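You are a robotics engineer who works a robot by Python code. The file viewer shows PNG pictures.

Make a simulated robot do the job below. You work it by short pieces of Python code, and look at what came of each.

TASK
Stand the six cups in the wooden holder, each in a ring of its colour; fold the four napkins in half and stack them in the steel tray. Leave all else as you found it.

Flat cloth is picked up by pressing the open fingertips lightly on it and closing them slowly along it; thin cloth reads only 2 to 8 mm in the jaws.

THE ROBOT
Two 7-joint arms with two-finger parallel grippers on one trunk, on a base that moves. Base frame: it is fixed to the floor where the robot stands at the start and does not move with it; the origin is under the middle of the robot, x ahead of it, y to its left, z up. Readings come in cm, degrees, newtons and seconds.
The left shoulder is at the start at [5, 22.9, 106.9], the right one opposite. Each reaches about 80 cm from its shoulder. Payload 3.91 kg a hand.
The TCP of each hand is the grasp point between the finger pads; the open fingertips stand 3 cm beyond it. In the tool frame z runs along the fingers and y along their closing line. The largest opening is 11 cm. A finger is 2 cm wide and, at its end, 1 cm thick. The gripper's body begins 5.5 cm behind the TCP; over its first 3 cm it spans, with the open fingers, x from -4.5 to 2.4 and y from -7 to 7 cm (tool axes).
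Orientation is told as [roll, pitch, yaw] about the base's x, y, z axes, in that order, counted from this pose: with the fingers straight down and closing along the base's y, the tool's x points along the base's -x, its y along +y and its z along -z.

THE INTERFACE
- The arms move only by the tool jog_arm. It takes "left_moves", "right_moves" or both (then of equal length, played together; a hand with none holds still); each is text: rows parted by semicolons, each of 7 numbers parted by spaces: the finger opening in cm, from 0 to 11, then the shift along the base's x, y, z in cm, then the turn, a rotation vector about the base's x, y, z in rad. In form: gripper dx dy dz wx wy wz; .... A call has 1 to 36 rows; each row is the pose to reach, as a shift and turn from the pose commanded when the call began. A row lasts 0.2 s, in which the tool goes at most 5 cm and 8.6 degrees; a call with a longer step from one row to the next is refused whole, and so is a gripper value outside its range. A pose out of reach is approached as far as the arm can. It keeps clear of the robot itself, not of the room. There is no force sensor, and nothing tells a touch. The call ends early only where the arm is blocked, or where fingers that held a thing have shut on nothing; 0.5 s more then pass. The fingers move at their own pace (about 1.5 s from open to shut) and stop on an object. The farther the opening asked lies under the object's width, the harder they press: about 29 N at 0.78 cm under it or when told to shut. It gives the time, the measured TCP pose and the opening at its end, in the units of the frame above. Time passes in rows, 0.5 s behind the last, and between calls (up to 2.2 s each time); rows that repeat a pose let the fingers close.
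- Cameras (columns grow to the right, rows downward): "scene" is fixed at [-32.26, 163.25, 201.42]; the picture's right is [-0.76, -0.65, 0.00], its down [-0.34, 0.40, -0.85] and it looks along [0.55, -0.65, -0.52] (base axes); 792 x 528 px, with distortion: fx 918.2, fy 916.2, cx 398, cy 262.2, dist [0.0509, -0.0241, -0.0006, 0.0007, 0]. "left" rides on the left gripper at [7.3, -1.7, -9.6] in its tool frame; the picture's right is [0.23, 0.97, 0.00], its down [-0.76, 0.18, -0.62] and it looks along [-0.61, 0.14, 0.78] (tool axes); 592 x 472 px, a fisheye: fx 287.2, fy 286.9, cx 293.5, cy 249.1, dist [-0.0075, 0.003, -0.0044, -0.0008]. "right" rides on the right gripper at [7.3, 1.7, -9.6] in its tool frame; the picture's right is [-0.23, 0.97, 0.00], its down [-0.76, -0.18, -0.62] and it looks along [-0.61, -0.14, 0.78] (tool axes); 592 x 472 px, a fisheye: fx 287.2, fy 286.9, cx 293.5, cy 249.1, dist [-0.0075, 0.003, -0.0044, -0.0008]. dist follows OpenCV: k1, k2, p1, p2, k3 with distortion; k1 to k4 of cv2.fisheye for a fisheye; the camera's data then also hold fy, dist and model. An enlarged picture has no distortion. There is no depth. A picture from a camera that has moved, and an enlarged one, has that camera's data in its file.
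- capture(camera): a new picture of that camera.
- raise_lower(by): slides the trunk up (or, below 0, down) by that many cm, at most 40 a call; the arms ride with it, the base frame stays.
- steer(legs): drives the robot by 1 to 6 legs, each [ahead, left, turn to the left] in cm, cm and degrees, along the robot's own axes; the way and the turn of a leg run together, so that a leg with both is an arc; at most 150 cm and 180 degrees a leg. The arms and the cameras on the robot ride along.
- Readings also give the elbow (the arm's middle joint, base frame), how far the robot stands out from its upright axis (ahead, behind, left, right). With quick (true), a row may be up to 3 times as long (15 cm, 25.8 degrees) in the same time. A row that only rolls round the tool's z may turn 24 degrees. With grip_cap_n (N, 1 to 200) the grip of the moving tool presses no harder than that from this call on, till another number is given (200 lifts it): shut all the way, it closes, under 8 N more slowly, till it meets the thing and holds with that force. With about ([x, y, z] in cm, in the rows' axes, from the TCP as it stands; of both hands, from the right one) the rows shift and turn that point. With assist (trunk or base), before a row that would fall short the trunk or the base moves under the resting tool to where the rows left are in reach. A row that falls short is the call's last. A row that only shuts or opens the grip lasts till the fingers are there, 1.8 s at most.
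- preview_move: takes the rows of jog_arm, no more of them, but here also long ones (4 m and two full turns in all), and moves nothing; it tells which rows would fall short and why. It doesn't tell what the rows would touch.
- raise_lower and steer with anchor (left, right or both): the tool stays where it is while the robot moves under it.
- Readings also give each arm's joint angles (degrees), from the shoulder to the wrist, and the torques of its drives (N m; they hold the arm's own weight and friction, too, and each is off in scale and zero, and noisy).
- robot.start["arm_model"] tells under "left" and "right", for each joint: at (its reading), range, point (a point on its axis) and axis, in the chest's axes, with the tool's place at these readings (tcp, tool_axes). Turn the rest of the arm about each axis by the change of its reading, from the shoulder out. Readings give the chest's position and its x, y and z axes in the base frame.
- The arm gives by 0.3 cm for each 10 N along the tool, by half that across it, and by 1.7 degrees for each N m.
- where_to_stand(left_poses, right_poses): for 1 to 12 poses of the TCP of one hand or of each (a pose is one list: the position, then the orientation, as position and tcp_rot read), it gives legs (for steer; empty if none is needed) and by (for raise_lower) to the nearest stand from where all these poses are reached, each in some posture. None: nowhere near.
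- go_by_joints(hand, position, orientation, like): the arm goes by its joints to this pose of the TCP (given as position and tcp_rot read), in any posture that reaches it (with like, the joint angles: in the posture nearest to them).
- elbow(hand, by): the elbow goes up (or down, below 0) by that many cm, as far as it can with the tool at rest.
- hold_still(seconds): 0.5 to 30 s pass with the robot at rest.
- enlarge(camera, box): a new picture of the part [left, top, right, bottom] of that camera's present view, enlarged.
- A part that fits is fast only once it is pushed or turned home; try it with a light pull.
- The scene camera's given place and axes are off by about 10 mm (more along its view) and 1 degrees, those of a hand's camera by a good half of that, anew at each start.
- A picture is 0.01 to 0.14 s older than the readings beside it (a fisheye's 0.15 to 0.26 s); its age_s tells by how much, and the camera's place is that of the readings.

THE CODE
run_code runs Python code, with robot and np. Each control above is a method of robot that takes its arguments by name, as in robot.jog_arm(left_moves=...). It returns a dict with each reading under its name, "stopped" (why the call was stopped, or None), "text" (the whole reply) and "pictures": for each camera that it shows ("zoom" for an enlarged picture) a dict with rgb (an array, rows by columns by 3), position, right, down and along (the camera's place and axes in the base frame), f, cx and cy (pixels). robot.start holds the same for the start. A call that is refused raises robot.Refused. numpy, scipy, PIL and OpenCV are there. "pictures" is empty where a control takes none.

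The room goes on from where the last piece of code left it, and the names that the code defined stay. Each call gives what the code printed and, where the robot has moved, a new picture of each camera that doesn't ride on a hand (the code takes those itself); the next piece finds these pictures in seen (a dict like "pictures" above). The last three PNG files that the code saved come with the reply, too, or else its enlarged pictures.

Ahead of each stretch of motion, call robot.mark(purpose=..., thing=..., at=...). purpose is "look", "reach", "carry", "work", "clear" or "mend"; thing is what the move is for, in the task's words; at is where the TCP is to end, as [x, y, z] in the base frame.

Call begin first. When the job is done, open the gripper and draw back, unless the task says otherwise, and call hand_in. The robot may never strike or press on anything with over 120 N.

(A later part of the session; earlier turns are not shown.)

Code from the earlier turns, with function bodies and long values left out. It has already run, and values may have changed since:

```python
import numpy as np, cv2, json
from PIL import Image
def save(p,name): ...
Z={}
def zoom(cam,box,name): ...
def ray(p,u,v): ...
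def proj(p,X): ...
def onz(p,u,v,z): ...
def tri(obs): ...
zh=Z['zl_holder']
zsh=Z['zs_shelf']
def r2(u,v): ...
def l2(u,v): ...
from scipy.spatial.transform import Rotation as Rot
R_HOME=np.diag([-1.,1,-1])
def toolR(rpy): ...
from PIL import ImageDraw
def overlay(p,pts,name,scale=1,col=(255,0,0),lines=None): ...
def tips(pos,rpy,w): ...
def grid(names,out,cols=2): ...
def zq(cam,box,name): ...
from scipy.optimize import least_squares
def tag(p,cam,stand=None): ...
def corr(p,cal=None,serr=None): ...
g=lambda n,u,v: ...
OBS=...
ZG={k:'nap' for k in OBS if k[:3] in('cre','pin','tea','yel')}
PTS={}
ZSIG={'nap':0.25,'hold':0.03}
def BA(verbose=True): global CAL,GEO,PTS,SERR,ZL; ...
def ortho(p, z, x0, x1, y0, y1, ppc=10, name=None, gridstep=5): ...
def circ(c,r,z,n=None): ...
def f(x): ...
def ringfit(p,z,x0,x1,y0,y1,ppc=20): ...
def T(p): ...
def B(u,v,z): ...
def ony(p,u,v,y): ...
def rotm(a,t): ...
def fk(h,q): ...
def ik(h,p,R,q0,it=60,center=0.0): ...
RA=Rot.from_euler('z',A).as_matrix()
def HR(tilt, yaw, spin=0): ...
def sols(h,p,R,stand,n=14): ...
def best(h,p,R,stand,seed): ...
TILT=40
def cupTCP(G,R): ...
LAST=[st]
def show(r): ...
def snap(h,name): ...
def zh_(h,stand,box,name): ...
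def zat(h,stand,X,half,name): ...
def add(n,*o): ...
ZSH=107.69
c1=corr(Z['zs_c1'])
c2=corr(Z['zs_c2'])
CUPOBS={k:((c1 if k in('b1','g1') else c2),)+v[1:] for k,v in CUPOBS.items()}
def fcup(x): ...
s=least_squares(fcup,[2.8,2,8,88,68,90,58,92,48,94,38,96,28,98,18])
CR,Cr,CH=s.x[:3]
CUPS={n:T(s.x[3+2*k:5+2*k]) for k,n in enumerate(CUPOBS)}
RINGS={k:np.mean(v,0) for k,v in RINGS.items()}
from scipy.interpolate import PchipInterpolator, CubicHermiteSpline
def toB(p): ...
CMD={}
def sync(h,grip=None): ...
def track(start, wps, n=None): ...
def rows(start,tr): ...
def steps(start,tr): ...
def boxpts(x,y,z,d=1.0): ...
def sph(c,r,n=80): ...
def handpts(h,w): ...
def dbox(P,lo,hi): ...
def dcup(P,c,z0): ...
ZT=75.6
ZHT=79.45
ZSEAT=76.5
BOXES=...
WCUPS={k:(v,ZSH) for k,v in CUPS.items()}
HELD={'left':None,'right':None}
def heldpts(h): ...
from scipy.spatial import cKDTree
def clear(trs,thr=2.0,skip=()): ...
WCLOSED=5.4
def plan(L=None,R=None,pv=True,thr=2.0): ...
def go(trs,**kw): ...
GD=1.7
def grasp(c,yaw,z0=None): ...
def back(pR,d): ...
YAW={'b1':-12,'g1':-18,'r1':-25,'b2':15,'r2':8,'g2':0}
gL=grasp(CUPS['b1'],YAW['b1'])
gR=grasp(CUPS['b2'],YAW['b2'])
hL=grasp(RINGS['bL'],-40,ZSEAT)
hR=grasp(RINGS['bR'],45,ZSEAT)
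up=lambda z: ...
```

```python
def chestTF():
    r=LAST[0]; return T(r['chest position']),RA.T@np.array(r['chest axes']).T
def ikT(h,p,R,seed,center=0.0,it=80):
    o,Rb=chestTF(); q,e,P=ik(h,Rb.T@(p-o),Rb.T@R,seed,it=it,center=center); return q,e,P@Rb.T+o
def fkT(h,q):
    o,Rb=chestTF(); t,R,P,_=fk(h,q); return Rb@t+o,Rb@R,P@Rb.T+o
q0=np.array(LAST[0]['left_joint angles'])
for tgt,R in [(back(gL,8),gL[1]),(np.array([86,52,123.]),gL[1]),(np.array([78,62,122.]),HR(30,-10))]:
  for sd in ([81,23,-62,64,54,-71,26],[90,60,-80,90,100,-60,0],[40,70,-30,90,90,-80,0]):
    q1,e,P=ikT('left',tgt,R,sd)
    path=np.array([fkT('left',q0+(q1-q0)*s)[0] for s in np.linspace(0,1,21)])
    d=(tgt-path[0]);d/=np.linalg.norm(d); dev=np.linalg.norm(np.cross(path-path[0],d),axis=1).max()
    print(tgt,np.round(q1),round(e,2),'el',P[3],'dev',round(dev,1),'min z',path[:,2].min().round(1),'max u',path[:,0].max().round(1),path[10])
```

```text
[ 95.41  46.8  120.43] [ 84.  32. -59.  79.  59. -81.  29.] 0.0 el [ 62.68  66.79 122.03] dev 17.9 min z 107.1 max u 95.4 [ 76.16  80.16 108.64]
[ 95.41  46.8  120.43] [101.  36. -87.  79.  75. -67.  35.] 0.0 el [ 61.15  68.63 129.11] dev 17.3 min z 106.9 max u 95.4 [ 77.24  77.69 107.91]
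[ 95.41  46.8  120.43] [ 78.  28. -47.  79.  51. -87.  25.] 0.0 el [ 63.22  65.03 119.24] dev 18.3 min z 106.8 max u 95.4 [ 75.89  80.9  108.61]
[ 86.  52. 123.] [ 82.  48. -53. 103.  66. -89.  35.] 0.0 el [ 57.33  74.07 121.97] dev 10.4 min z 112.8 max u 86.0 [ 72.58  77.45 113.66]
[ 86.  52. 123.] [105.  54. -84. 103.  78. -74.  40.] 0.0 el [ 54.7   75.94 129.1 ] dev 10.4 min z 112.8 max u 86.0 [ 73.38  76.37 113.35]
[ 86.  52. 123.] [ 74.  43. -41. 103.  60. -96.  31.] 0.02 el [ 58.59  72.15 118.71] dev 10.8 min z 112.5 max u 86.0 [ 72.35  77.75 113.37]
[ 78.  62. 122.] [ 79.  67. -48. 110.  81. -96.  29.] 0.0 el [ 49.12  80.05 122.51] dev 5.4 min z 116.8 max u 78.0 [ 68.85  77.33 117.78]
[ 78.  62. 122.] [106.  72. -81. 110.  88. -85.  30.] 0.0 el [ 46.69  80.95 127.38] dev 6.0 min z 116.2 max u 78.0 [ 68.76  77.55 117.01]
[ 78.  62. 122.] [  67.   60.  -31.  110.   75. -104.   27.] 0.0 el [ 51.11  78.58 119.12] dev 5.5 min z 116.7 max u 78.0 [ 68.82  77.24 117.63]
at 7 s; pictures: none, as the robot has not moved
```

```python
def rpyB(R): return Rot.from_matrix(RA@R@R_HOME.T).as_euler('xyz',degrees=True).round(2).tolist()
tgt=np.array([84,54,123.]);Rt=HR(38,-12)
q1,e,P=ikT('left',tgt,Rt,[82,52,-55,104,70,-88,32]); print(q1,e)
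robot.mark(purpose='reach',thing='blue cups',at=toB(gL[0]).round(1).tolist())
r=show(robot.go_by_joints(hand='left',position=toB(tgt).round(2).tolist(),orientation=rpyB(Rt),like=q1.round(1).tolist()))
CMD['left']=(tgt,Rt,11.)
_=plan([(10,back(gL,8),gL[1],7.4),(14,gL[0],None,None),(17,gL[0]+[-3,0,3],None,None),(20,gL[0]+[-14,2,2],None,None),(30,hL[0]+up(6),hL[1],None),(33,hL[0],None,None)],
       [(10,back(gR,8),gR[1],7.2),(14,gR[0],None,None),(17,gR[0]+[-3,0,3],None,None),(20,gR[0]+[-14,2,2],None,None),(30,hR[0]+[0,-12,8],hR[1],None),(33,hR[0]+[0,-8,2],None,None)])
```

```text
[ 83.24  52.98 -54.1  105.55  70.63 -89.95  34.5 ] 0.0002786108041496832
t 11.0 stopped: None
  left T [ 84.07  53.99 123.  ] z [ 0.6  -0.13 -0.79] w 11.0 q [91.0, 55.6, -64.9, 105.5, 74.5, -84.7, 36.3] el [ 54.48  76.66 125.19]
  right T [ 71.53  30.36 126.27] z [ 0.    0.01 -1.  ] w 11.0 q [135.2, 8.0, -110.1, 82.3, 135.9, -86.5, 64.7] el [ 57.11   3.73 145.52]
  chest [ 30.05  29.41 124.02] base [22.7, 35.45, 12.5] ax [0.9762, 0.2168, 0.0] [0.0, 0.0001, 1.0] [58.0, 30.0, 55.0, 32.0]
left rows 33 max step 4.5 cm 4.1 deg
right rows 33 max step 4.6 cm 6.3 deg
clear {'hands': (7.3, 33), ('r', 'fing', 'r2'): (0.66, 13), ('l', 'fing', 'b1'): (0.58, 16), ('r', 'fing', 'r1'): (0.37, 14), ('r', 'fing', 'b2'): (0.41, 16), ('l', 'fing', 'g1'): (1.38, 15), ('l', 'fing', 'wall'): (1.95, 14), ('l', 'fing', 'holder'): (0.72, 33)}
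preview: every row is in reach
at 11 s; pictures: scene
```

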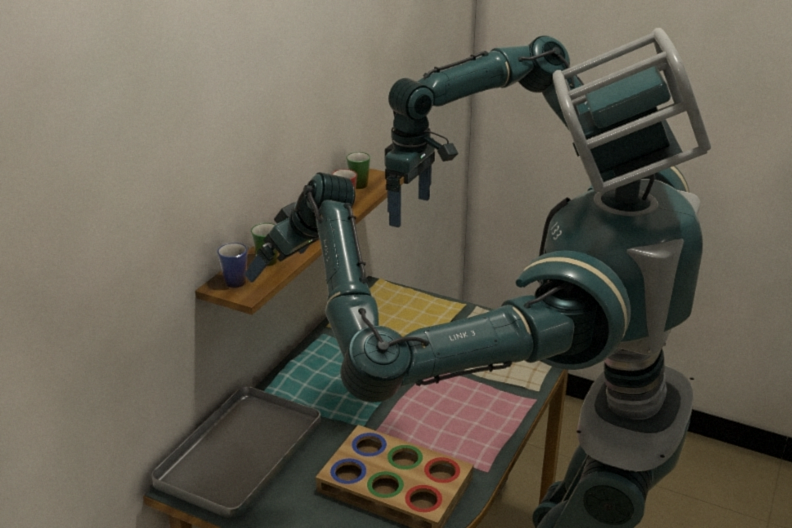

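```python
snap('left','L2')
def cupl(c,z0=None):
    z0=ZSH if z0 is None else z0; b=toB([c[0],c[1],0]); return [circ(b,CR,z0+CH,60),circ(b,Cr,z0,60)]
def ov(name,lines,pts=(),col=(255,255,0)):
    p=Z[name]; im=Image.fromarray(p['rgb']); d=ImageDraw.Draw(im); q=corr(p)
    for ln in lines:
        for u,v in proj(q,ln): d.point((round(u),round(v)),fill=col); d.point((round(u)+1,round(v)),fill=col)
    for X in pts:
        u,v=proj(q,X)[0]; d.line([u-4,v,u+4,v],fill=col);d.line([u,v-4,u,v+4],fill=col)
    Z[name+'_o']=dict(p,rgb=np.array(im)); return name+'_o'
zat('left','L2',toB([*CUPS['g1'],111]),110,'l2a')
tr=plan([(11,back(gL,8),gL[1],7.4)],[(11,back(gR,8),gR[1],7.2)])
r=go(tr)
snap('left','L3');snap('right','R3')
zat('left','L3',toB([*CUPS['b1'],112]),100,'l3a');zat('right','R3',toB([*CUPS['b2'],112]),100,'r3a');zat('right','R3',toB([*CUPS['b2'],112]),200,'r3b')
al=sum([cupl(c) for c in CUPS.values()],[])
grid([ov('l3a',al),ov('r3a',al),ov('l2a',al),ov('r3b',al)],'g1.png')
```

```text
left rows 11 max step 1.9 cm 0.3 deg
right rows 11 max step 3.7 cm 5.8 deg
clear {'hands': (11.2, 1)}
preview: every row is in reach
t 13.6 stopped: None
  left T [ 95.44  46.83 120.41] z [ 0.63 -0.13 -0.77] w 7.4 q [91.0, 34.3, -70.8, 79.1, 65.6, -75.7, 31.9] el [ 62.11  67.87 125.  ]
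  right T [ 93.01  14.46 120.59] z [ 0.62  0.17 -0.77] w 7.2 q [124.3, 29.9, -122.0, 84.0, 96.9, -47.5, 38.7] el [ 58.15  -7.67 138.58]
  chest [ 30.05  29.42 123.84] base [22.7, 35.45, 12.5] ax [0.9762, 0.2168, 0.0001] [-0.0001, 0.0001, 1.0] [69.0, 30.0, 46.0, 44.0]
  >> ["left joints allow a turn about the tool's z of: [200.0, -200.0]", "right joints allow a turn about the tool's z of: [140.0, -210.0]"]
  err left [ 0.03  0.03 -0.02] [ 0.32  0.03 -0.04]
  err right [-0.01  0.02  0.16] [-0.03  0.1   0.1 ]
g1.png 592 592
at 14 s; pictures: scene, g1.png
```

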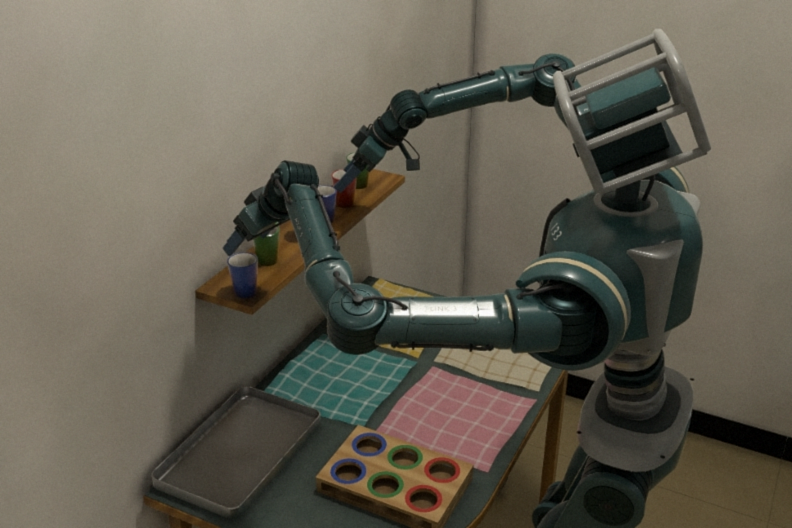

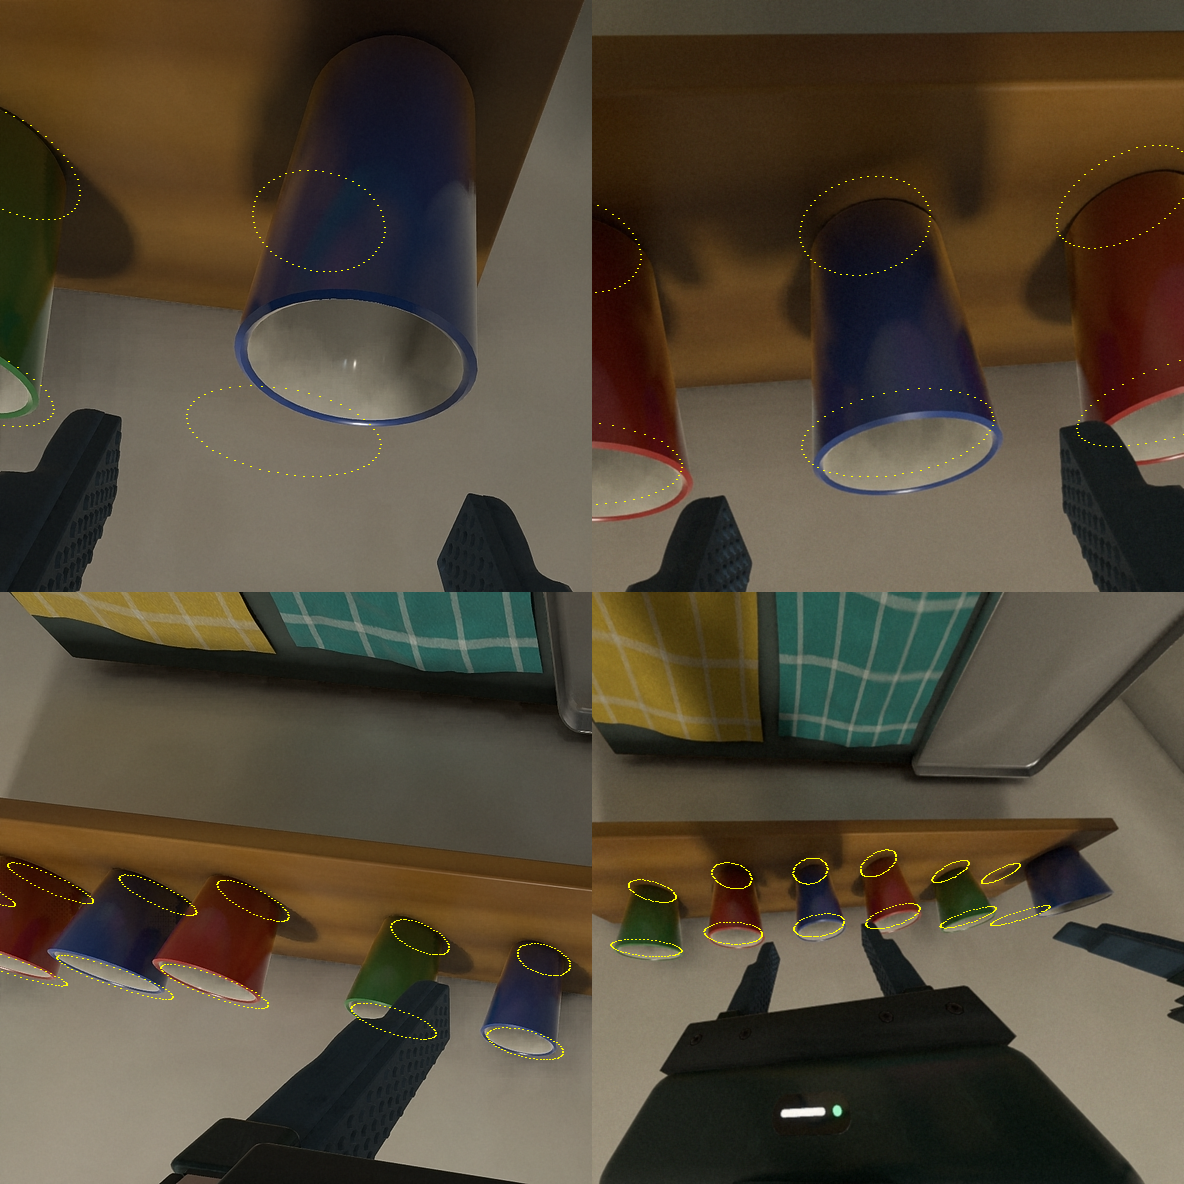

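```python
def fitcup(name,l,r_,t,b,bt,c0,z0=None,zs=0.4):
    q=corr(Z[name]); z0=ZSH if z0 is None else z0
    def f(x):
        a,bb=[proj(q,ln) for ln in cupl(x[:2],x[2])]
        res=[a[:,0].min()-l%592,a[:,0].max()-r_%592,a[:,1].min()-t%592,a[:,1].max()-b%592]
        if bt is not None: res.append(bb[:,1].min()-bt%592)
        return res+[(x[2]-z0)/zs*1.5]
    s=least_squares(f,[*c0,z0]); print(name,s.x,np.round(s.fun,1)); return s.x
def cupl(c,z0=None):
    z0=ZSH if z0 is None else z0; b=toB([c[0],c[1],0]); return [circ(b,CR,z0+CH,121),circ(b,Cr,z0,121)]
xb1=fitcup('l3a',235,477,289,426,35,CUPS['b1']); xb2=fitcup('r3a',812,1003,411,495,198,CUPS['b2'])
def szoom(X,half,name): return zat('scene',None,X,half,name)
szoom(toB([*xb1[:2],111]),45,'s3a')
zat('left','L3',toB([*xb1[:2],112]),100,'l3b');zat('right','R3',toB([*xb2[:2],112]),100,'r3c')
al=cupl(xb1[:2],xb1[2])+cupl(xb2[:2],xb2[2])
grid([ov('l3b',al),ov('r3c',al),ov('s3a',cupl(xb1[:2])+cupl(CUPS['g1']))],'g1.png')
```

```text
l3a [ 97.69  47.37 107.49] [-0.1  0.1  0.4 -0.3 -0.2 -0.8]
r3a [ 99.12  16.27 108.26] [ 0.2 -0.2  0.8 -1.  -0.2  2.1]
g1.png 792 592
at 14 s; pictures: g1.png
```

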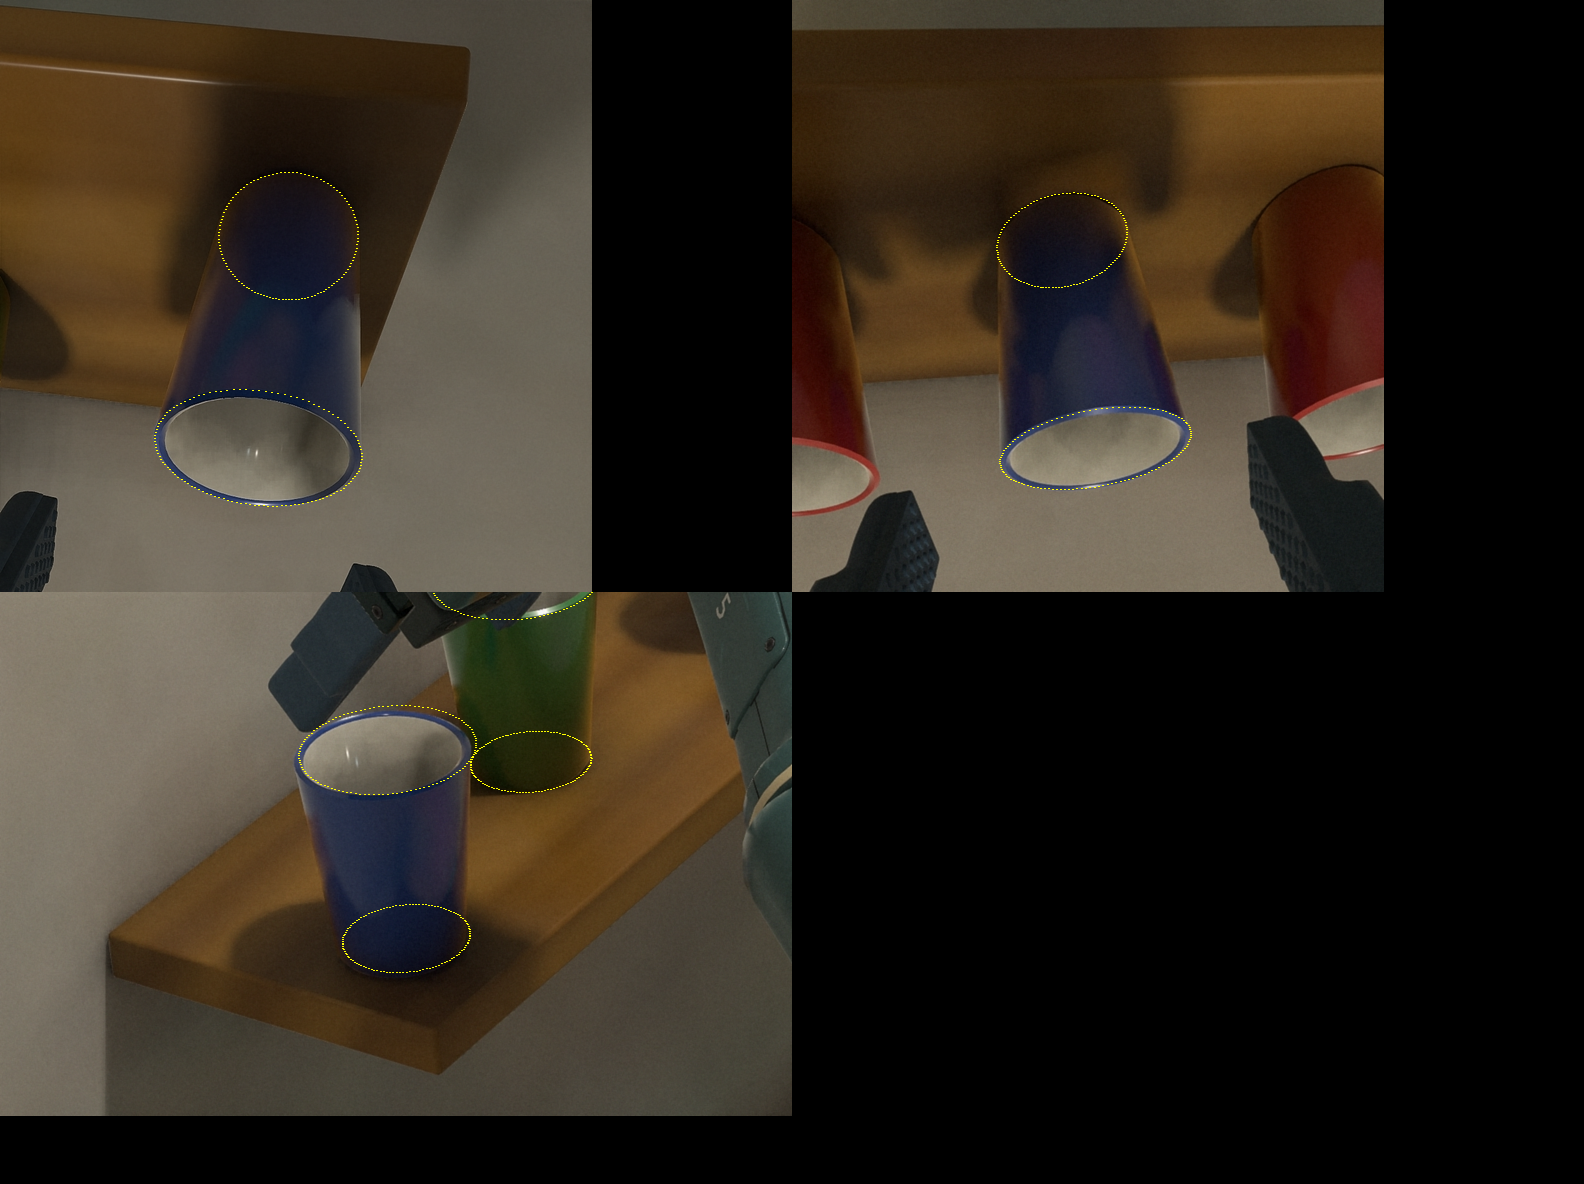

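```python
CUPS['b1']=xb1[:2]; WCUPS['b1']=(xb1[:2],xb1[2]); WCUPS['b2']=(xb2[:2],xb2[2]); WCUPS['r1']=(CUPS['r1']+[0.2,0.2],108.2); WCUPS['r2']=(CUPS['r2']+[0.2,0.25],108.2)
gL=grasp(xb1[:2],YAW['b1'],xb1[2]); gR=grasp(xb2[:2],YAW['b2'],xb2[2])
a=np.array([np.cos(np.radians(-12)),np.sin(np.radians(-12)),0])
tr=plan([(3,gL[0]-1.0*a+up(4.8),gL[1],7.4),(8,gL[0],None,None)],[(3,back(gR,5.5),gR[1],7.0),(8,gR[0],None,None)])
```

```text
left rows 8 max step 1.3 cm 0.0 deg
right rows 8 max step 1.4 cm 0.0 deg
clear {'hands': (18.0, 8), ('l', 'fing', 'b1'): (0.88, 6), ('r', 'fing', 'r2'): (0.83, 8), ('r', 'fing', 'b2'): (0.68, 5), ('r', 'fing', 'r1'): (0.4, 8)}
preview: every row is in reach
at 14 s; pictures: scene
```

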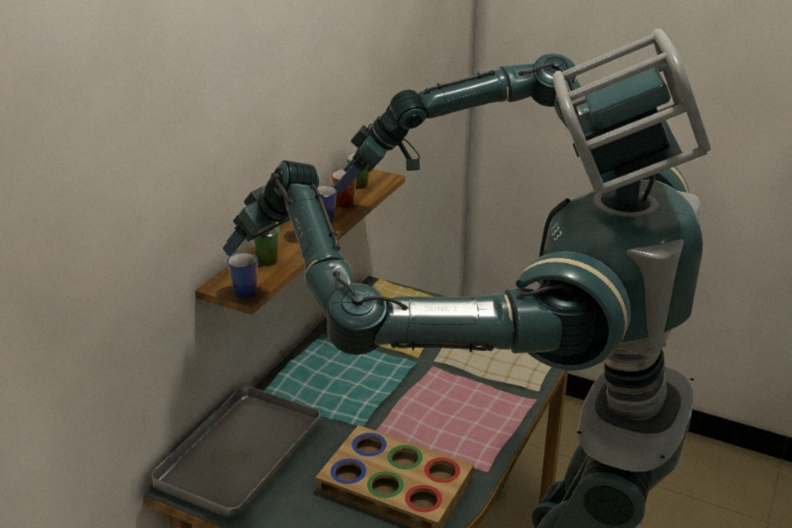

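```python
tr=plan([(3,gL[0]-1.0*a+up(4.8),gL[1],7.4),(8,gL[0],None,None),(9,None,None,None),(10,None,None,0)],[(3,back(gR,5.5),gR[1],6.85),(8,gR[0],None,None),(9,None,None,None),(10,None,None,0)],pv=False)
robot.mark(purpose='reach',thing='blue cups',at=toB(gL[0]).round(1).tolist())
r=go(tr,grip_cap_n=12)
snap('left','L4');snap('right','R4')
zat('left','L4',toB([*xb1[:2],111.5]),110,'l4a');zat('right','R4',toB([*xb2[:2],112]),110,'r4a')
al=cupl(xb1[:2],xb1[2])+cupl(xb2[:2],xb2[2])
grid([ov('l4a',al),ov('r4a',al)],'g1.png')
```

```text
left rows 10 max step 1.3 cm 0.0 deg
right rows 10 max step 1.4 cm 0.0 deg
clear {'hands': (18.0, 8), ('l', 'fing', 'b1'): (-0.04, 10), ('r', 'fing', 'r2'): (0.9, 8), ('r', 'fing', 'b2'): (-0.04, 10), ('r', 'fing', 'r1'): (0.47, 9)}
t 16.9 stopped: None
  left T [ 96.73  47.57 114.09] z [ 0.63 -0.13 -0.77] w 5.36 q [84.4, 35.1, -72.0, 78.5, 61.8, -68.9, 31.6] el [ 61.77  68.28 121.92]
  right T [ 98.18  16.03 114.97] z [ 0.62  0.17 -0.77] w 5.54 q [113.8, 22.1, -122.1, 70.0, 97.4, -42.5, 34.2] el [ 62.03  -3.96 134.78]
  chest [ 30.06  29.41 123.89] base [22.7, 35.45, 12.5] ax [0.9762, 0.2168, 0.0] [0.0, 0.0, 1.0] [72.0, 30.0, 46.0, 40.0]
  >> ["left joints allow a turn about the tool's z of: [210.0, -200.0]", "right joints allow a turn about the tool's z of: [140.0, -200.0]"]
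  err left [-0.02  0.   -0.01] [ 0.3  -0.06 -0.04]
  err right [-0.01  0.01  0.09] [0.05 0.12 0.06]
g1.png 592 592
at 17 s; pictures: scene, g1.png
```

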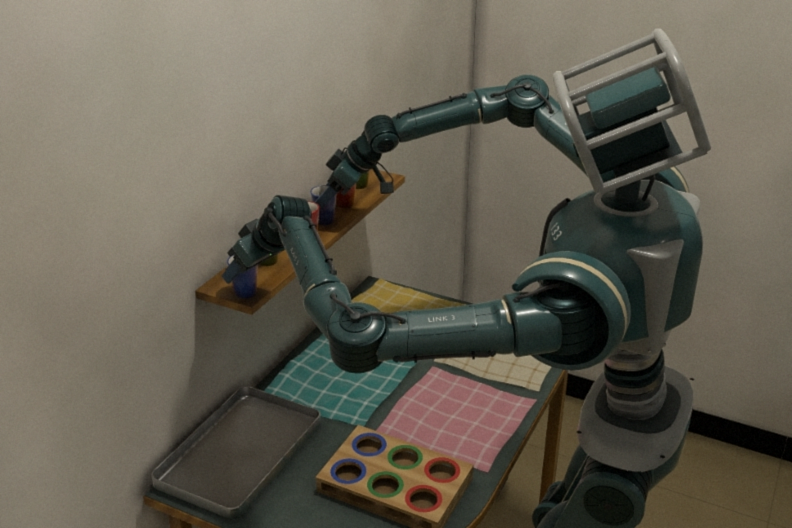

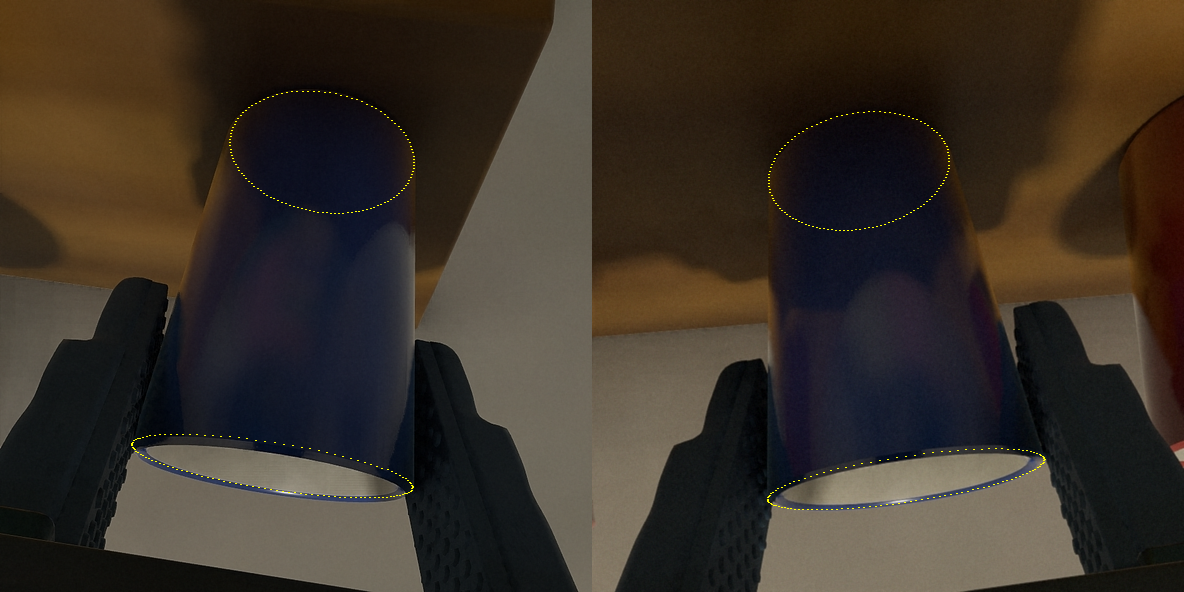

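```python
def hold(h,name):
    c,z0=WCUPS.pop(name); p,R,_=CMD[h]; HELD[h]=(R.T@(np.array([c[0],c[1],z0])-p),R.T)
hold('left','b1');hold('right','b2')
YR={'bL':-40,'gL':-45,'rL':-55,'bR':45,'gR':50,'rR':55}
hL=grasp(RINGS['bL'],YR['bL'],ZSEAT); hR=grasp(RINGS['bR'],YR['bR'],ZSEAT)
tr=plan([(3,gL[0]+[-0.8,0,2],None,None),(7,gL[0]+[-11,1,2],None,None),(17,hL[0]+[0.5,0,10],hL[1],None),(21,hL[0]+up(4.6),None,None)],
        [(3,gR[0]+[-0.8,0,2.5],None,None),(7,gR[0]+[-11,0,2.5],None,None),(21,hR[0]+[0,-14,10],hR[1],None)])
```

```text
left rows 21 max step 3.6 cm 4.1 deg
right rows 21 max step 3.4 cm 3.2 deg
clear {('l', 'cup', 'shelf'): (0.3, 1), ('r', 'fing', 'r1'): (1.12, 1), ('r', 'fing', 'r2'): (1.63, 1), ('r', 'cup', 'shelf'): (1.21, 1), 'hands': (14.4, 21), ('l', 'cup', 'holder'): (1.65, 21)}
preview: every row is in reach
at 17 s; pictures: scene
```

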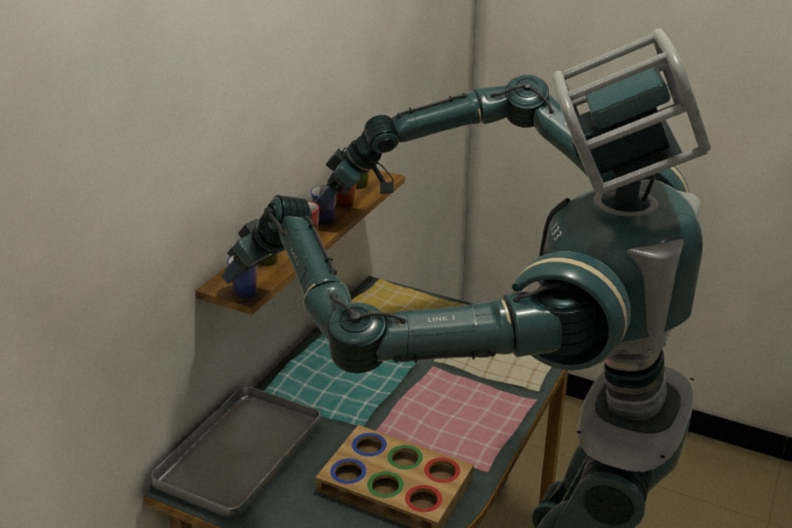

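```python
robot.mark(purpose='carry',thing='blue cups',at=toB(hL[0]).round(1).tolist())
r=go(tr)
snap('left','L5');snap('right','R5')
def ringl(k,off=(0,0,0)):
    b=toB([RINGS[k][0]+off[0],RINGS[k][1]+off[1],0]); return [circ(b,3.35,ZHT+off[2],121),circ(b,2.55,ZHT+off[2],121)]
def heldl(h):
    r=LAST[0]; p=T(r[h+'_position']);R=RA.T@toolR(r[h+'_tcp_rot']); c,Rg=HELD[h]
    return [((ln@Rg.T+c)@R.T+p)@RA.T for ln in (circ((0,0),CR,CH,121),circ((0,0),Cr,0,121))]
allr=sum([ringl(k) for k in RINGS],[])
zat('left','L5',toB([*RINGS['bL'],82.5]),125,'l5a');zat('right','R5',toB([70,47,82]),150,'r5a');szoom(toB([68,52,82]),50,'s5a')
grid([ov('l5a',allr+heldl('left')),ov('r5a',allr+heldl('left')+heldl('right')),ov('s5a',allr+heldl('left'))],'g1.png')
```

```text
t 21.6 stopped: None
  left T [71.11 55.95 87.69] z [ 0.49 -0.41 -0.77] w 5.36 q [47.3, 75.3, -86.3, 115.0, 50.0, -22.1, 16.7] el [ 42.94  81.7  117.4 ]
  right T [71.14 32.5  93.21] z [ 0.45  0.45 -0.77] w 5.53 q [93.2, 16.4, -125.8, 114.2, 27.5, -43.5, 88.3] el [ 64.95  -1.04 124.49]
  chest [ 30.07  29.4  123.96] base [22.7, 35.45, 12.5] ax [0.9762, 0.2168, -0.0001] [0.0001, 0.0, 1.0] [46.0, 30.0, 59.0, 37.0]
  >> ["left joints allow a turn about the tool's z of: [240.0, -230.0]", "right joints allow a turn about the tool's z of: [170.0, -300.0]"]
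  err left [ 0.03 -0.02 -0.02] [-0.12  0.1  -0.03]
  err right [0.03 0.03 0.1 ] [-0.07  0.07 -0.  ]
g1.png 792 592
at 22 s; pictures: scene, g1.png
```

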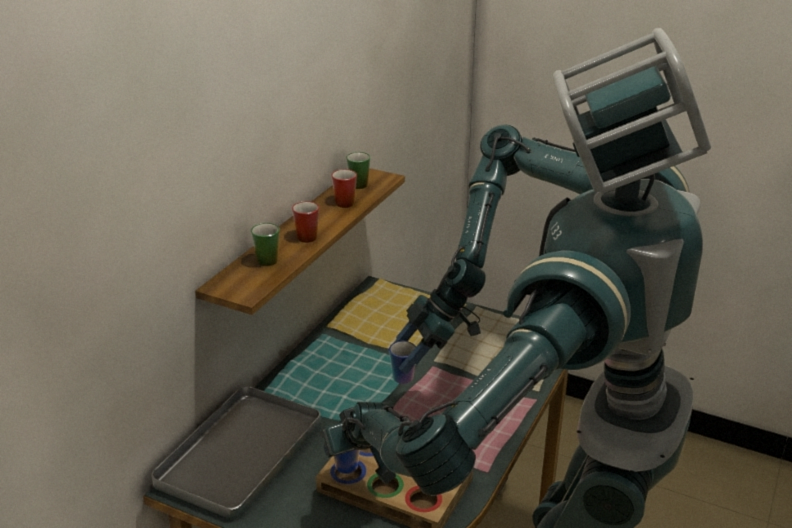

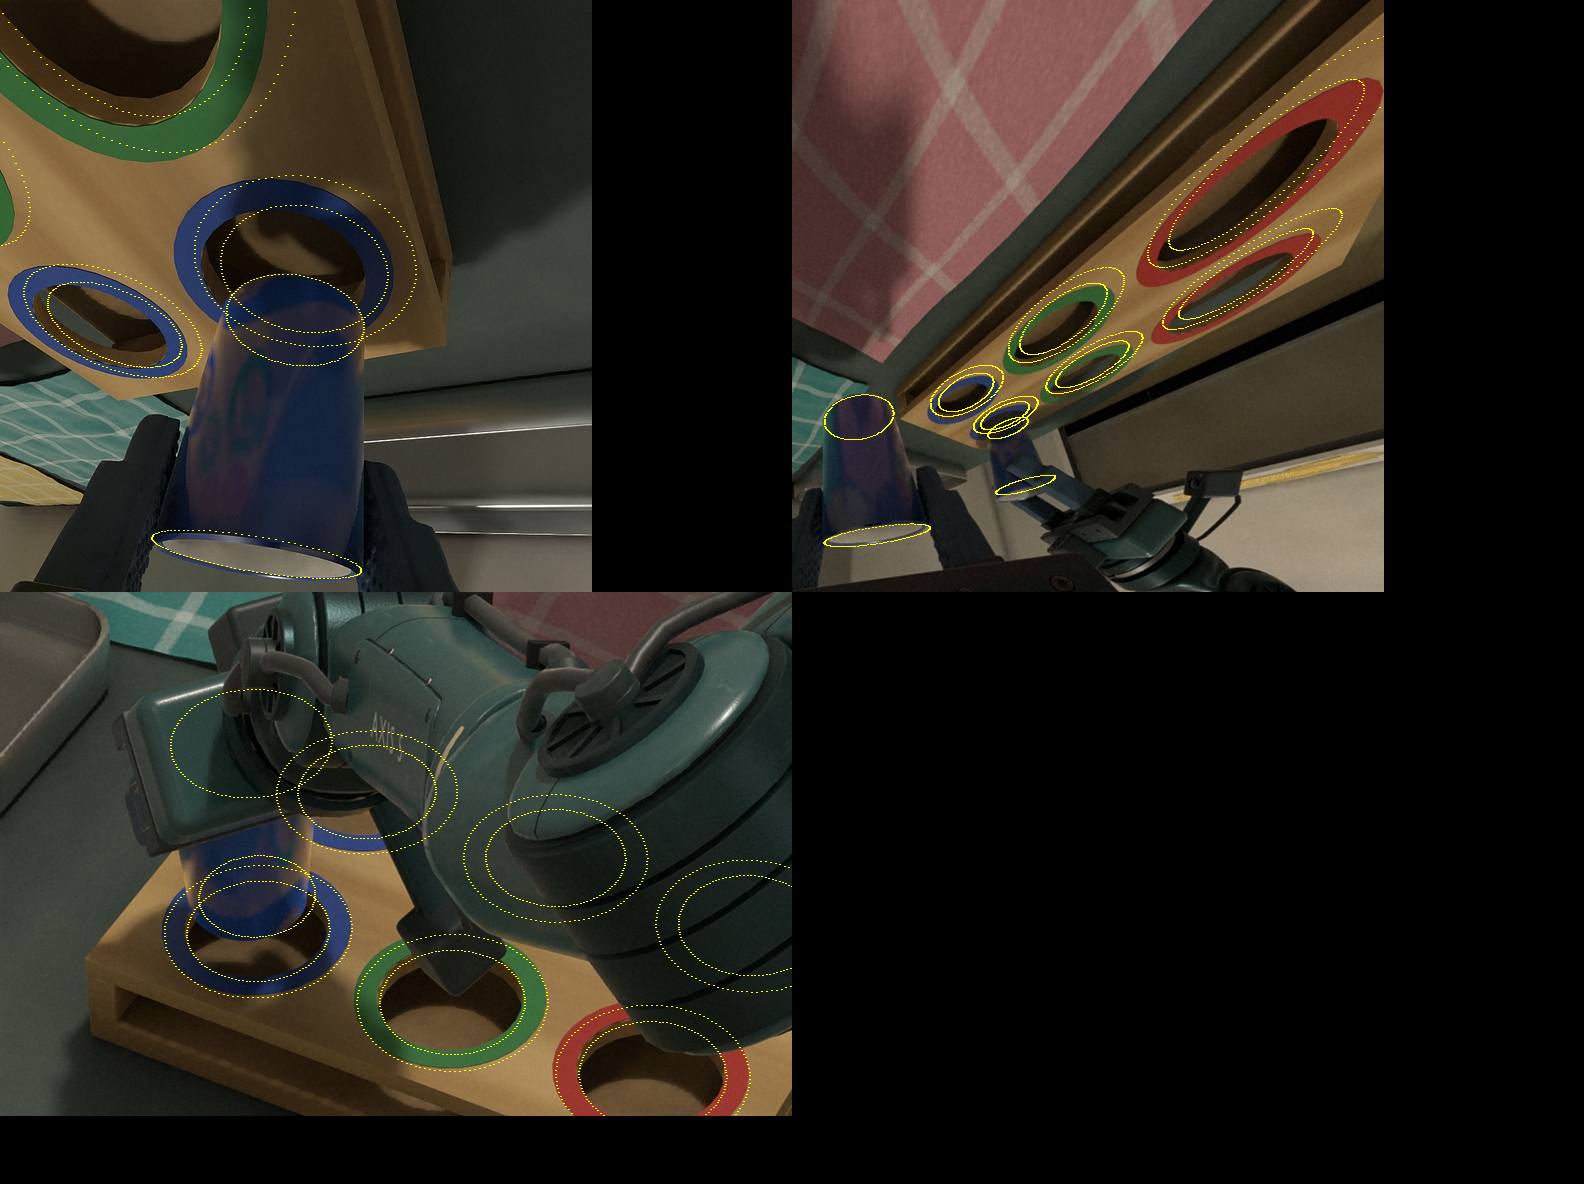

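```python
from scipy.ndimage import map_coordinates
def ringoff(name,h,keys=None,off=np.zeros(3),verbose=True):
    p=Z[name]; q=corr(p); hsv=cv2.cvtColor(cv2.GaussianBlur(p['rgb'],(0,0),0.8),cv2.COLOR_RGB2HSV).astype(int)
    H,S,Vv=hsv[...,0],hsv[...,1],hsv[...,2]
    ms={'r':((H<8)|(H>170))&(S>100),'g':(H>36)&(H<85)&(S>70),'b':(H>100)&(H<135)&(S>60)}
    wood=(H>=10)&(H<=26)&(S>60)
    ex=np.zeros(H.shape,np.uint8)
    hulls=([heldl(h)] if h and HELD[h] is not None else [])+[cupl(*c) for c in WCUPS.values() if c[1]<90]
    for ls in hulls:
        P=np.vstack(ls)
        if ((P-q['position'])@q['along']).min()>1: cv2.fillConvexPoly(ex,cv2.convexHull(np.clip(proj(q,P),-5000,5000).astype(np.int32)),1)
    ex=cv2.dilate(ex,np.ones((25,25),np.uint8))>0
    off=np.array(off,float); rs=np.arange(2.0,4.8,0.025)
    for it in range(3):
        E=[]
        for k in keys or RINGS:
            c=np.array([*RINGS[k],ZHT])+off
            for t in np.linspace(0,2*np.pi,72,endpoint=False):
                P=c+rs[:,None]*[np.cos(t),np.sin(t),0]; P=P@RA.T
                if ((P-q['position'])@q['along']).min()<1: continue
                uv=proj(q,P); iu=np.round(uv).astype(int)
                ok=(iu[:,0]>=0)&(iu[:,0]<H.shape[1])&(iu[:,1]>=0)&(iu[:,1]<H.shape[0]); iu=np.clip(iu,0,[H.shape[1]-1,H.shape[0]-1])
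                ok&=~ex[iu[:,1],iu[:,0]]
                a=ms[k[0]][iu[:,1],iu[:,0]]&ok; w=wood[iu[:,1],iu[:,0]]&ok
                sc=[a[i-12:i].mean()+w[i:i+10].mean() for i in range(12,len(rs)-10)]; sc=np.array(sc)
                if sc.max()>1.65: i=12+np.mean(np.where(sc>=sc.max()-1e-6)[0]); E.append((k,np.array([np.interp(i-.5,np.arange(len(rs)),uv[:,j]) for j in(0,1)])))
        rays=[ray(q,*uv) for k,uv in E]; O=np.array([RA.T@o for o,d in rays]); D=np.array([RA.T@d for o,d in rays]); Cc=np.array([RINGS[k] for k,_ in E])
        def f(x):
            P=O+D*((ZHT+x[2]-O[:,2])/D[:,2])[:,None]; return np.append((np.linalg.norm(P[:,:2]-Cc-x[:2],axis=1)-3.35)/0.05,x[2]/0.5)
        s=least_squares(f,off,loss='cauchy'); off=s.x
    if verbose: print(name,'offset',off,'n',{k:sum(1 for e in E if e[0]==k) for k in RINGS},'med',np.median(np.abs(s.fun))*0.05)
    return off
oL=ringoff('l5a','left'); oR=ringoff('r5a','right'); 
zat('left','L5',toB([*RINGS['gL'],80]),200,'l5b'); oL2=ringoff('l5b','left')
grid([ov('l5a',sum([ringl(k,oL) for k in RINGS],[])+heldl('left')),ov('r5a',sum([ringl(k,oR) for k in RINGS],[]))],'g1.png')
```

```text
l5a offset [-0.26 -0.52  0.16] n {'rL': 0, 'rR': 0, 'gL': 27, 'gR': 7, 'bL': 46, 'bR': 63} med 0.038920835627369144
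r5a offset [0.66 0.11 0.65] n {'rL': 67, 'rR': 65, 'gL': 34, 'gR': 55, 'bL': 3, 'bR': 19} med 0.0552707628087159
l5b offset [-0.13 -0.49  0.19] n {'rL': 0, 'rR': 31, 'gL': 72, 'gR': 64, 'bL': 28, 'bR': 16} med 0.042159423798835194
g1.png 592 592
at 22 s; pictures: g1.png
```

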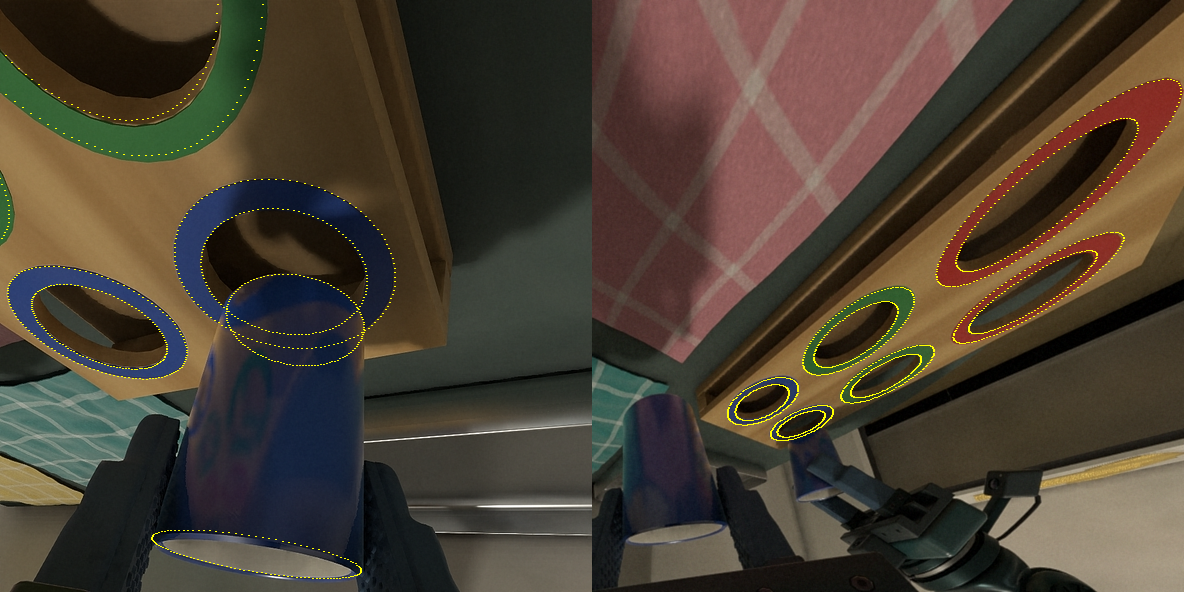

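```python
ZSEAT=76.6
pL=grasp(RINGS['bL']+[-0.22,-0.47],YR['bL'],ZSEAT+0.17)
tr=plan([(2,pL[0]+up(3.6),None,None),(7,pL[0],None,None),(8,None,None,None),(9,None,None,6.7)],None,pv=False)
robot.mark(purpose='carry',thing='blue cup',at=toB(pL[0]).round(1).tolist())
r=go(tr)
HELD['left']=None; WCUPS['b1']=(RINGS['bL'],ZSEAT)
snap('left','L6');snap('right','R6')
zat('left','L6',toB([*RINGS['bL'],81]),125,'l6a');zat('right','R6',toB([*RINGS['bL'],81]),60,'r6a')
o=ringoff('l6a','left')
grid([ov('l6a',cupl(RINGS['bL']+o[:2],ZSEAT+o[2])),'r6a'],'g1.png')
```

```text
left rows 9 max step 1.0 cm 0.0 deg
clear {('l', 'cup', 'holder'): (-1.63, 5), 'hands': (13.8, 5), ('l', 'fing', 'holder'): (0.99, 7), ('l', 'cup', 'table'): (1.17, 7)}
t 23.6 stopped: None
  left T [70.91 55.53 83.35] z [ 0.49 -0.42 -0.76] w 6.66 q [41.2, 70.5, -85.3, 109.1, 41.7, -18.5, 21.5] el [ 43.74  80.78 114.91]
  right T [71.14 32.48 93.23] z [ 0.45  0.45 -0.77] w 5.53 q [93.2, 16.4, -125.8, 114.3, 27.5, -43.6, 88.3] el [ 64.95  -1.04 124.49]
  chest [ 30.07  29.41 123.94] base [22.7, 35.45, 12.5] ax [0.9762, 0.2168, -0.0001] [0.0001, 0.0, 1.0] [46.0, 30.0, 58.0, 37.0]
  >> ["left joints allow a turn about the tool's z of: [280.0, -230.0]"]
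  err left [ 0.05  0.03 -0.03] [-0.18  0.02 -0.03]
l6a offset [ 0.1  -0.74 -0.1 ] n {'rL': 0, 'rR': 0, 'gL': 23, 'gR': 0, 'bL': 17, 'bR': 20} med 0.07653919705784018
g1.png 592 592
at 24 s; pictures: scene, g1.png
```

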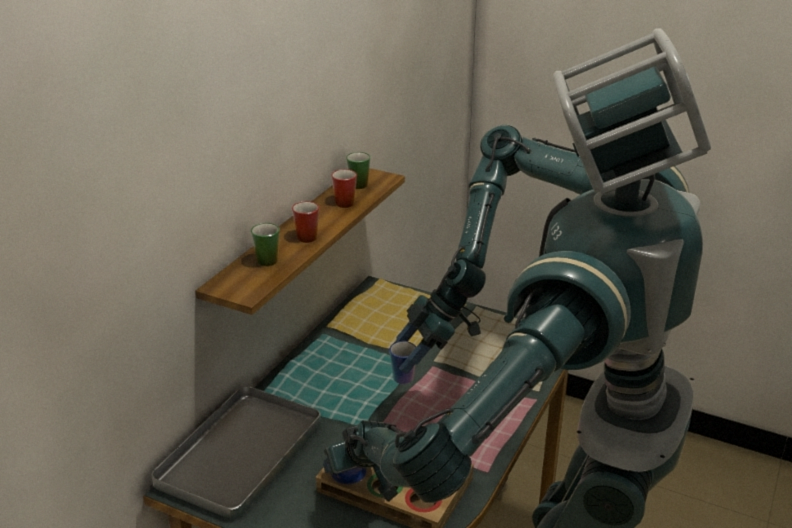

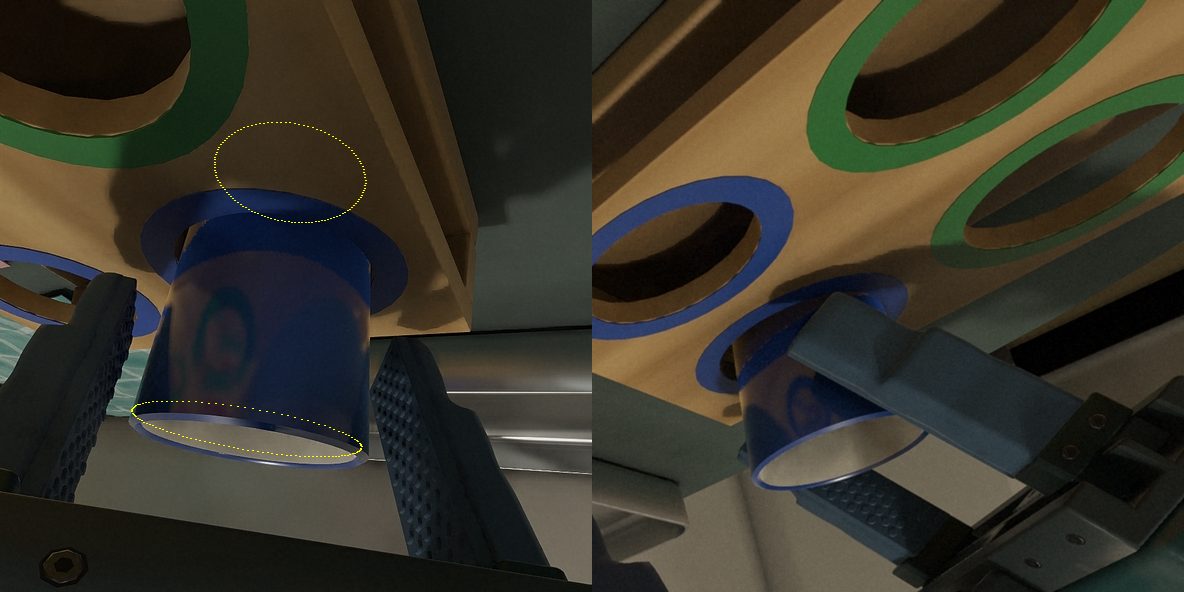

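```python
def pre(c,yaw,z0=None,hb=3.5,hu=6.2):
    p,R=grasp(c,yaw,z0); a=np.array([np.cos(np.radians(yaw)),np.sin(np.radians(yaw)),0]); return p-hb*a+up(hu),R
c0=CMD['left'][0]; pg=pre(CUPS['g1'],YAW['g1'],ZSH-0.2)
hR=grasp(RINGS['bR']+[0.5,0.1],YR['bR'],ZSEAT+0.6)
tr=plan([(4,c0+[-1,1,6.5],None,7.0),(12,np.array([80,48,114]),HR(TILT,-25),7.4),(18,pg[0],pg[1],7.4)],
        [(5,None,None,None),(13,hR[0]+[0,-0.7,6.5],hR[1],None),(17,hR[0]+up(4.6),None,None)])
```

```text
left rows 18 max step 4.5 cm 2.5 deg
right rows 18 max step 2.5 cm 0.0 deg
clear {('l', 'fing', 'holder'): (1.63, 1), ('l', 'fing', 'b1'): (0.11, 1), 'hands': (8.6, 9)}
preview: every row is in reach
at 24 s; pictures: scene
```

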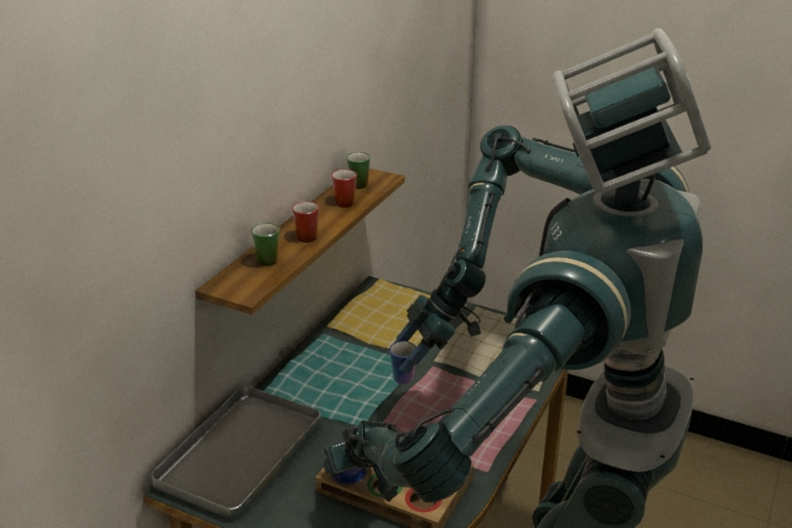

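```python
robot.mark(purpose='carry',thing='blue cup (right hand); left hand reaches for a green cup',at=toB(hR[0]).round(1).tolist())
r=go(tr)
snap('left','L7');snap('right','R7')
zat('left','L7',toB([*CUPS['g1'],112]),100,'l7a');zat('right','R7',toB([*RINGS['bR'],82.5]),135,'r7a')
oR=ringoff('r7a','right',off=[0.5,0.1,0.6])
grid([ov('l7a',cupl(CUPS['g1'])),ov('r7a',sum([ringl(k,oR) for k in RINGS],[])+heldl('right'))],'g1.png')
```

```text
t 27.7 stopped: None
  left T [ 96.1   37.4  120.34] z [ 0.61 -0.2  -0.77] w 7.25 q [92.9, 22.0, -72.4, 71.7, 66.1, -74.3, 31.5] el [ 64.78  61.81 125.5 ]
  right T [71.59 46.6  88.55] z [ 0.45  0.45 -0.77] w 5.53 q [84.0, -8.9, -122.9, 87.3, 35.8, -43.3, 86.5] el [ 64.96  12.6  119.22]
  chest [ 30.06  29.42 123.46] base [22.7, 35.45, 12.5] ax [0.9762, 0.2168, 0.0] [0.0, 0.0002, 1.0] [70.0, 30.0, 40.0, 30.0]
  >> ["left joints allow a turn about the tool's z of: [200.0, -180.0]", "right joints allow a turn about the tool's z of: [150.0, -290.0]"]
  err left [-0.01 -0.01  0.04] [ 0.02  0.31 -0.16]
  err right [-0.02  0.03  0.14] [-0.03  0.25 -0.07]
r7a offset [0.4  0.23 0.45] n {'rL': 0, 'rR': 0, 'gL': 32, 'gR': 38, 'bL': 0, 'bR': 37} med 0.05058286886446117
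g1.png 592 592
at 28 s; pictures: scene, g1.png
```

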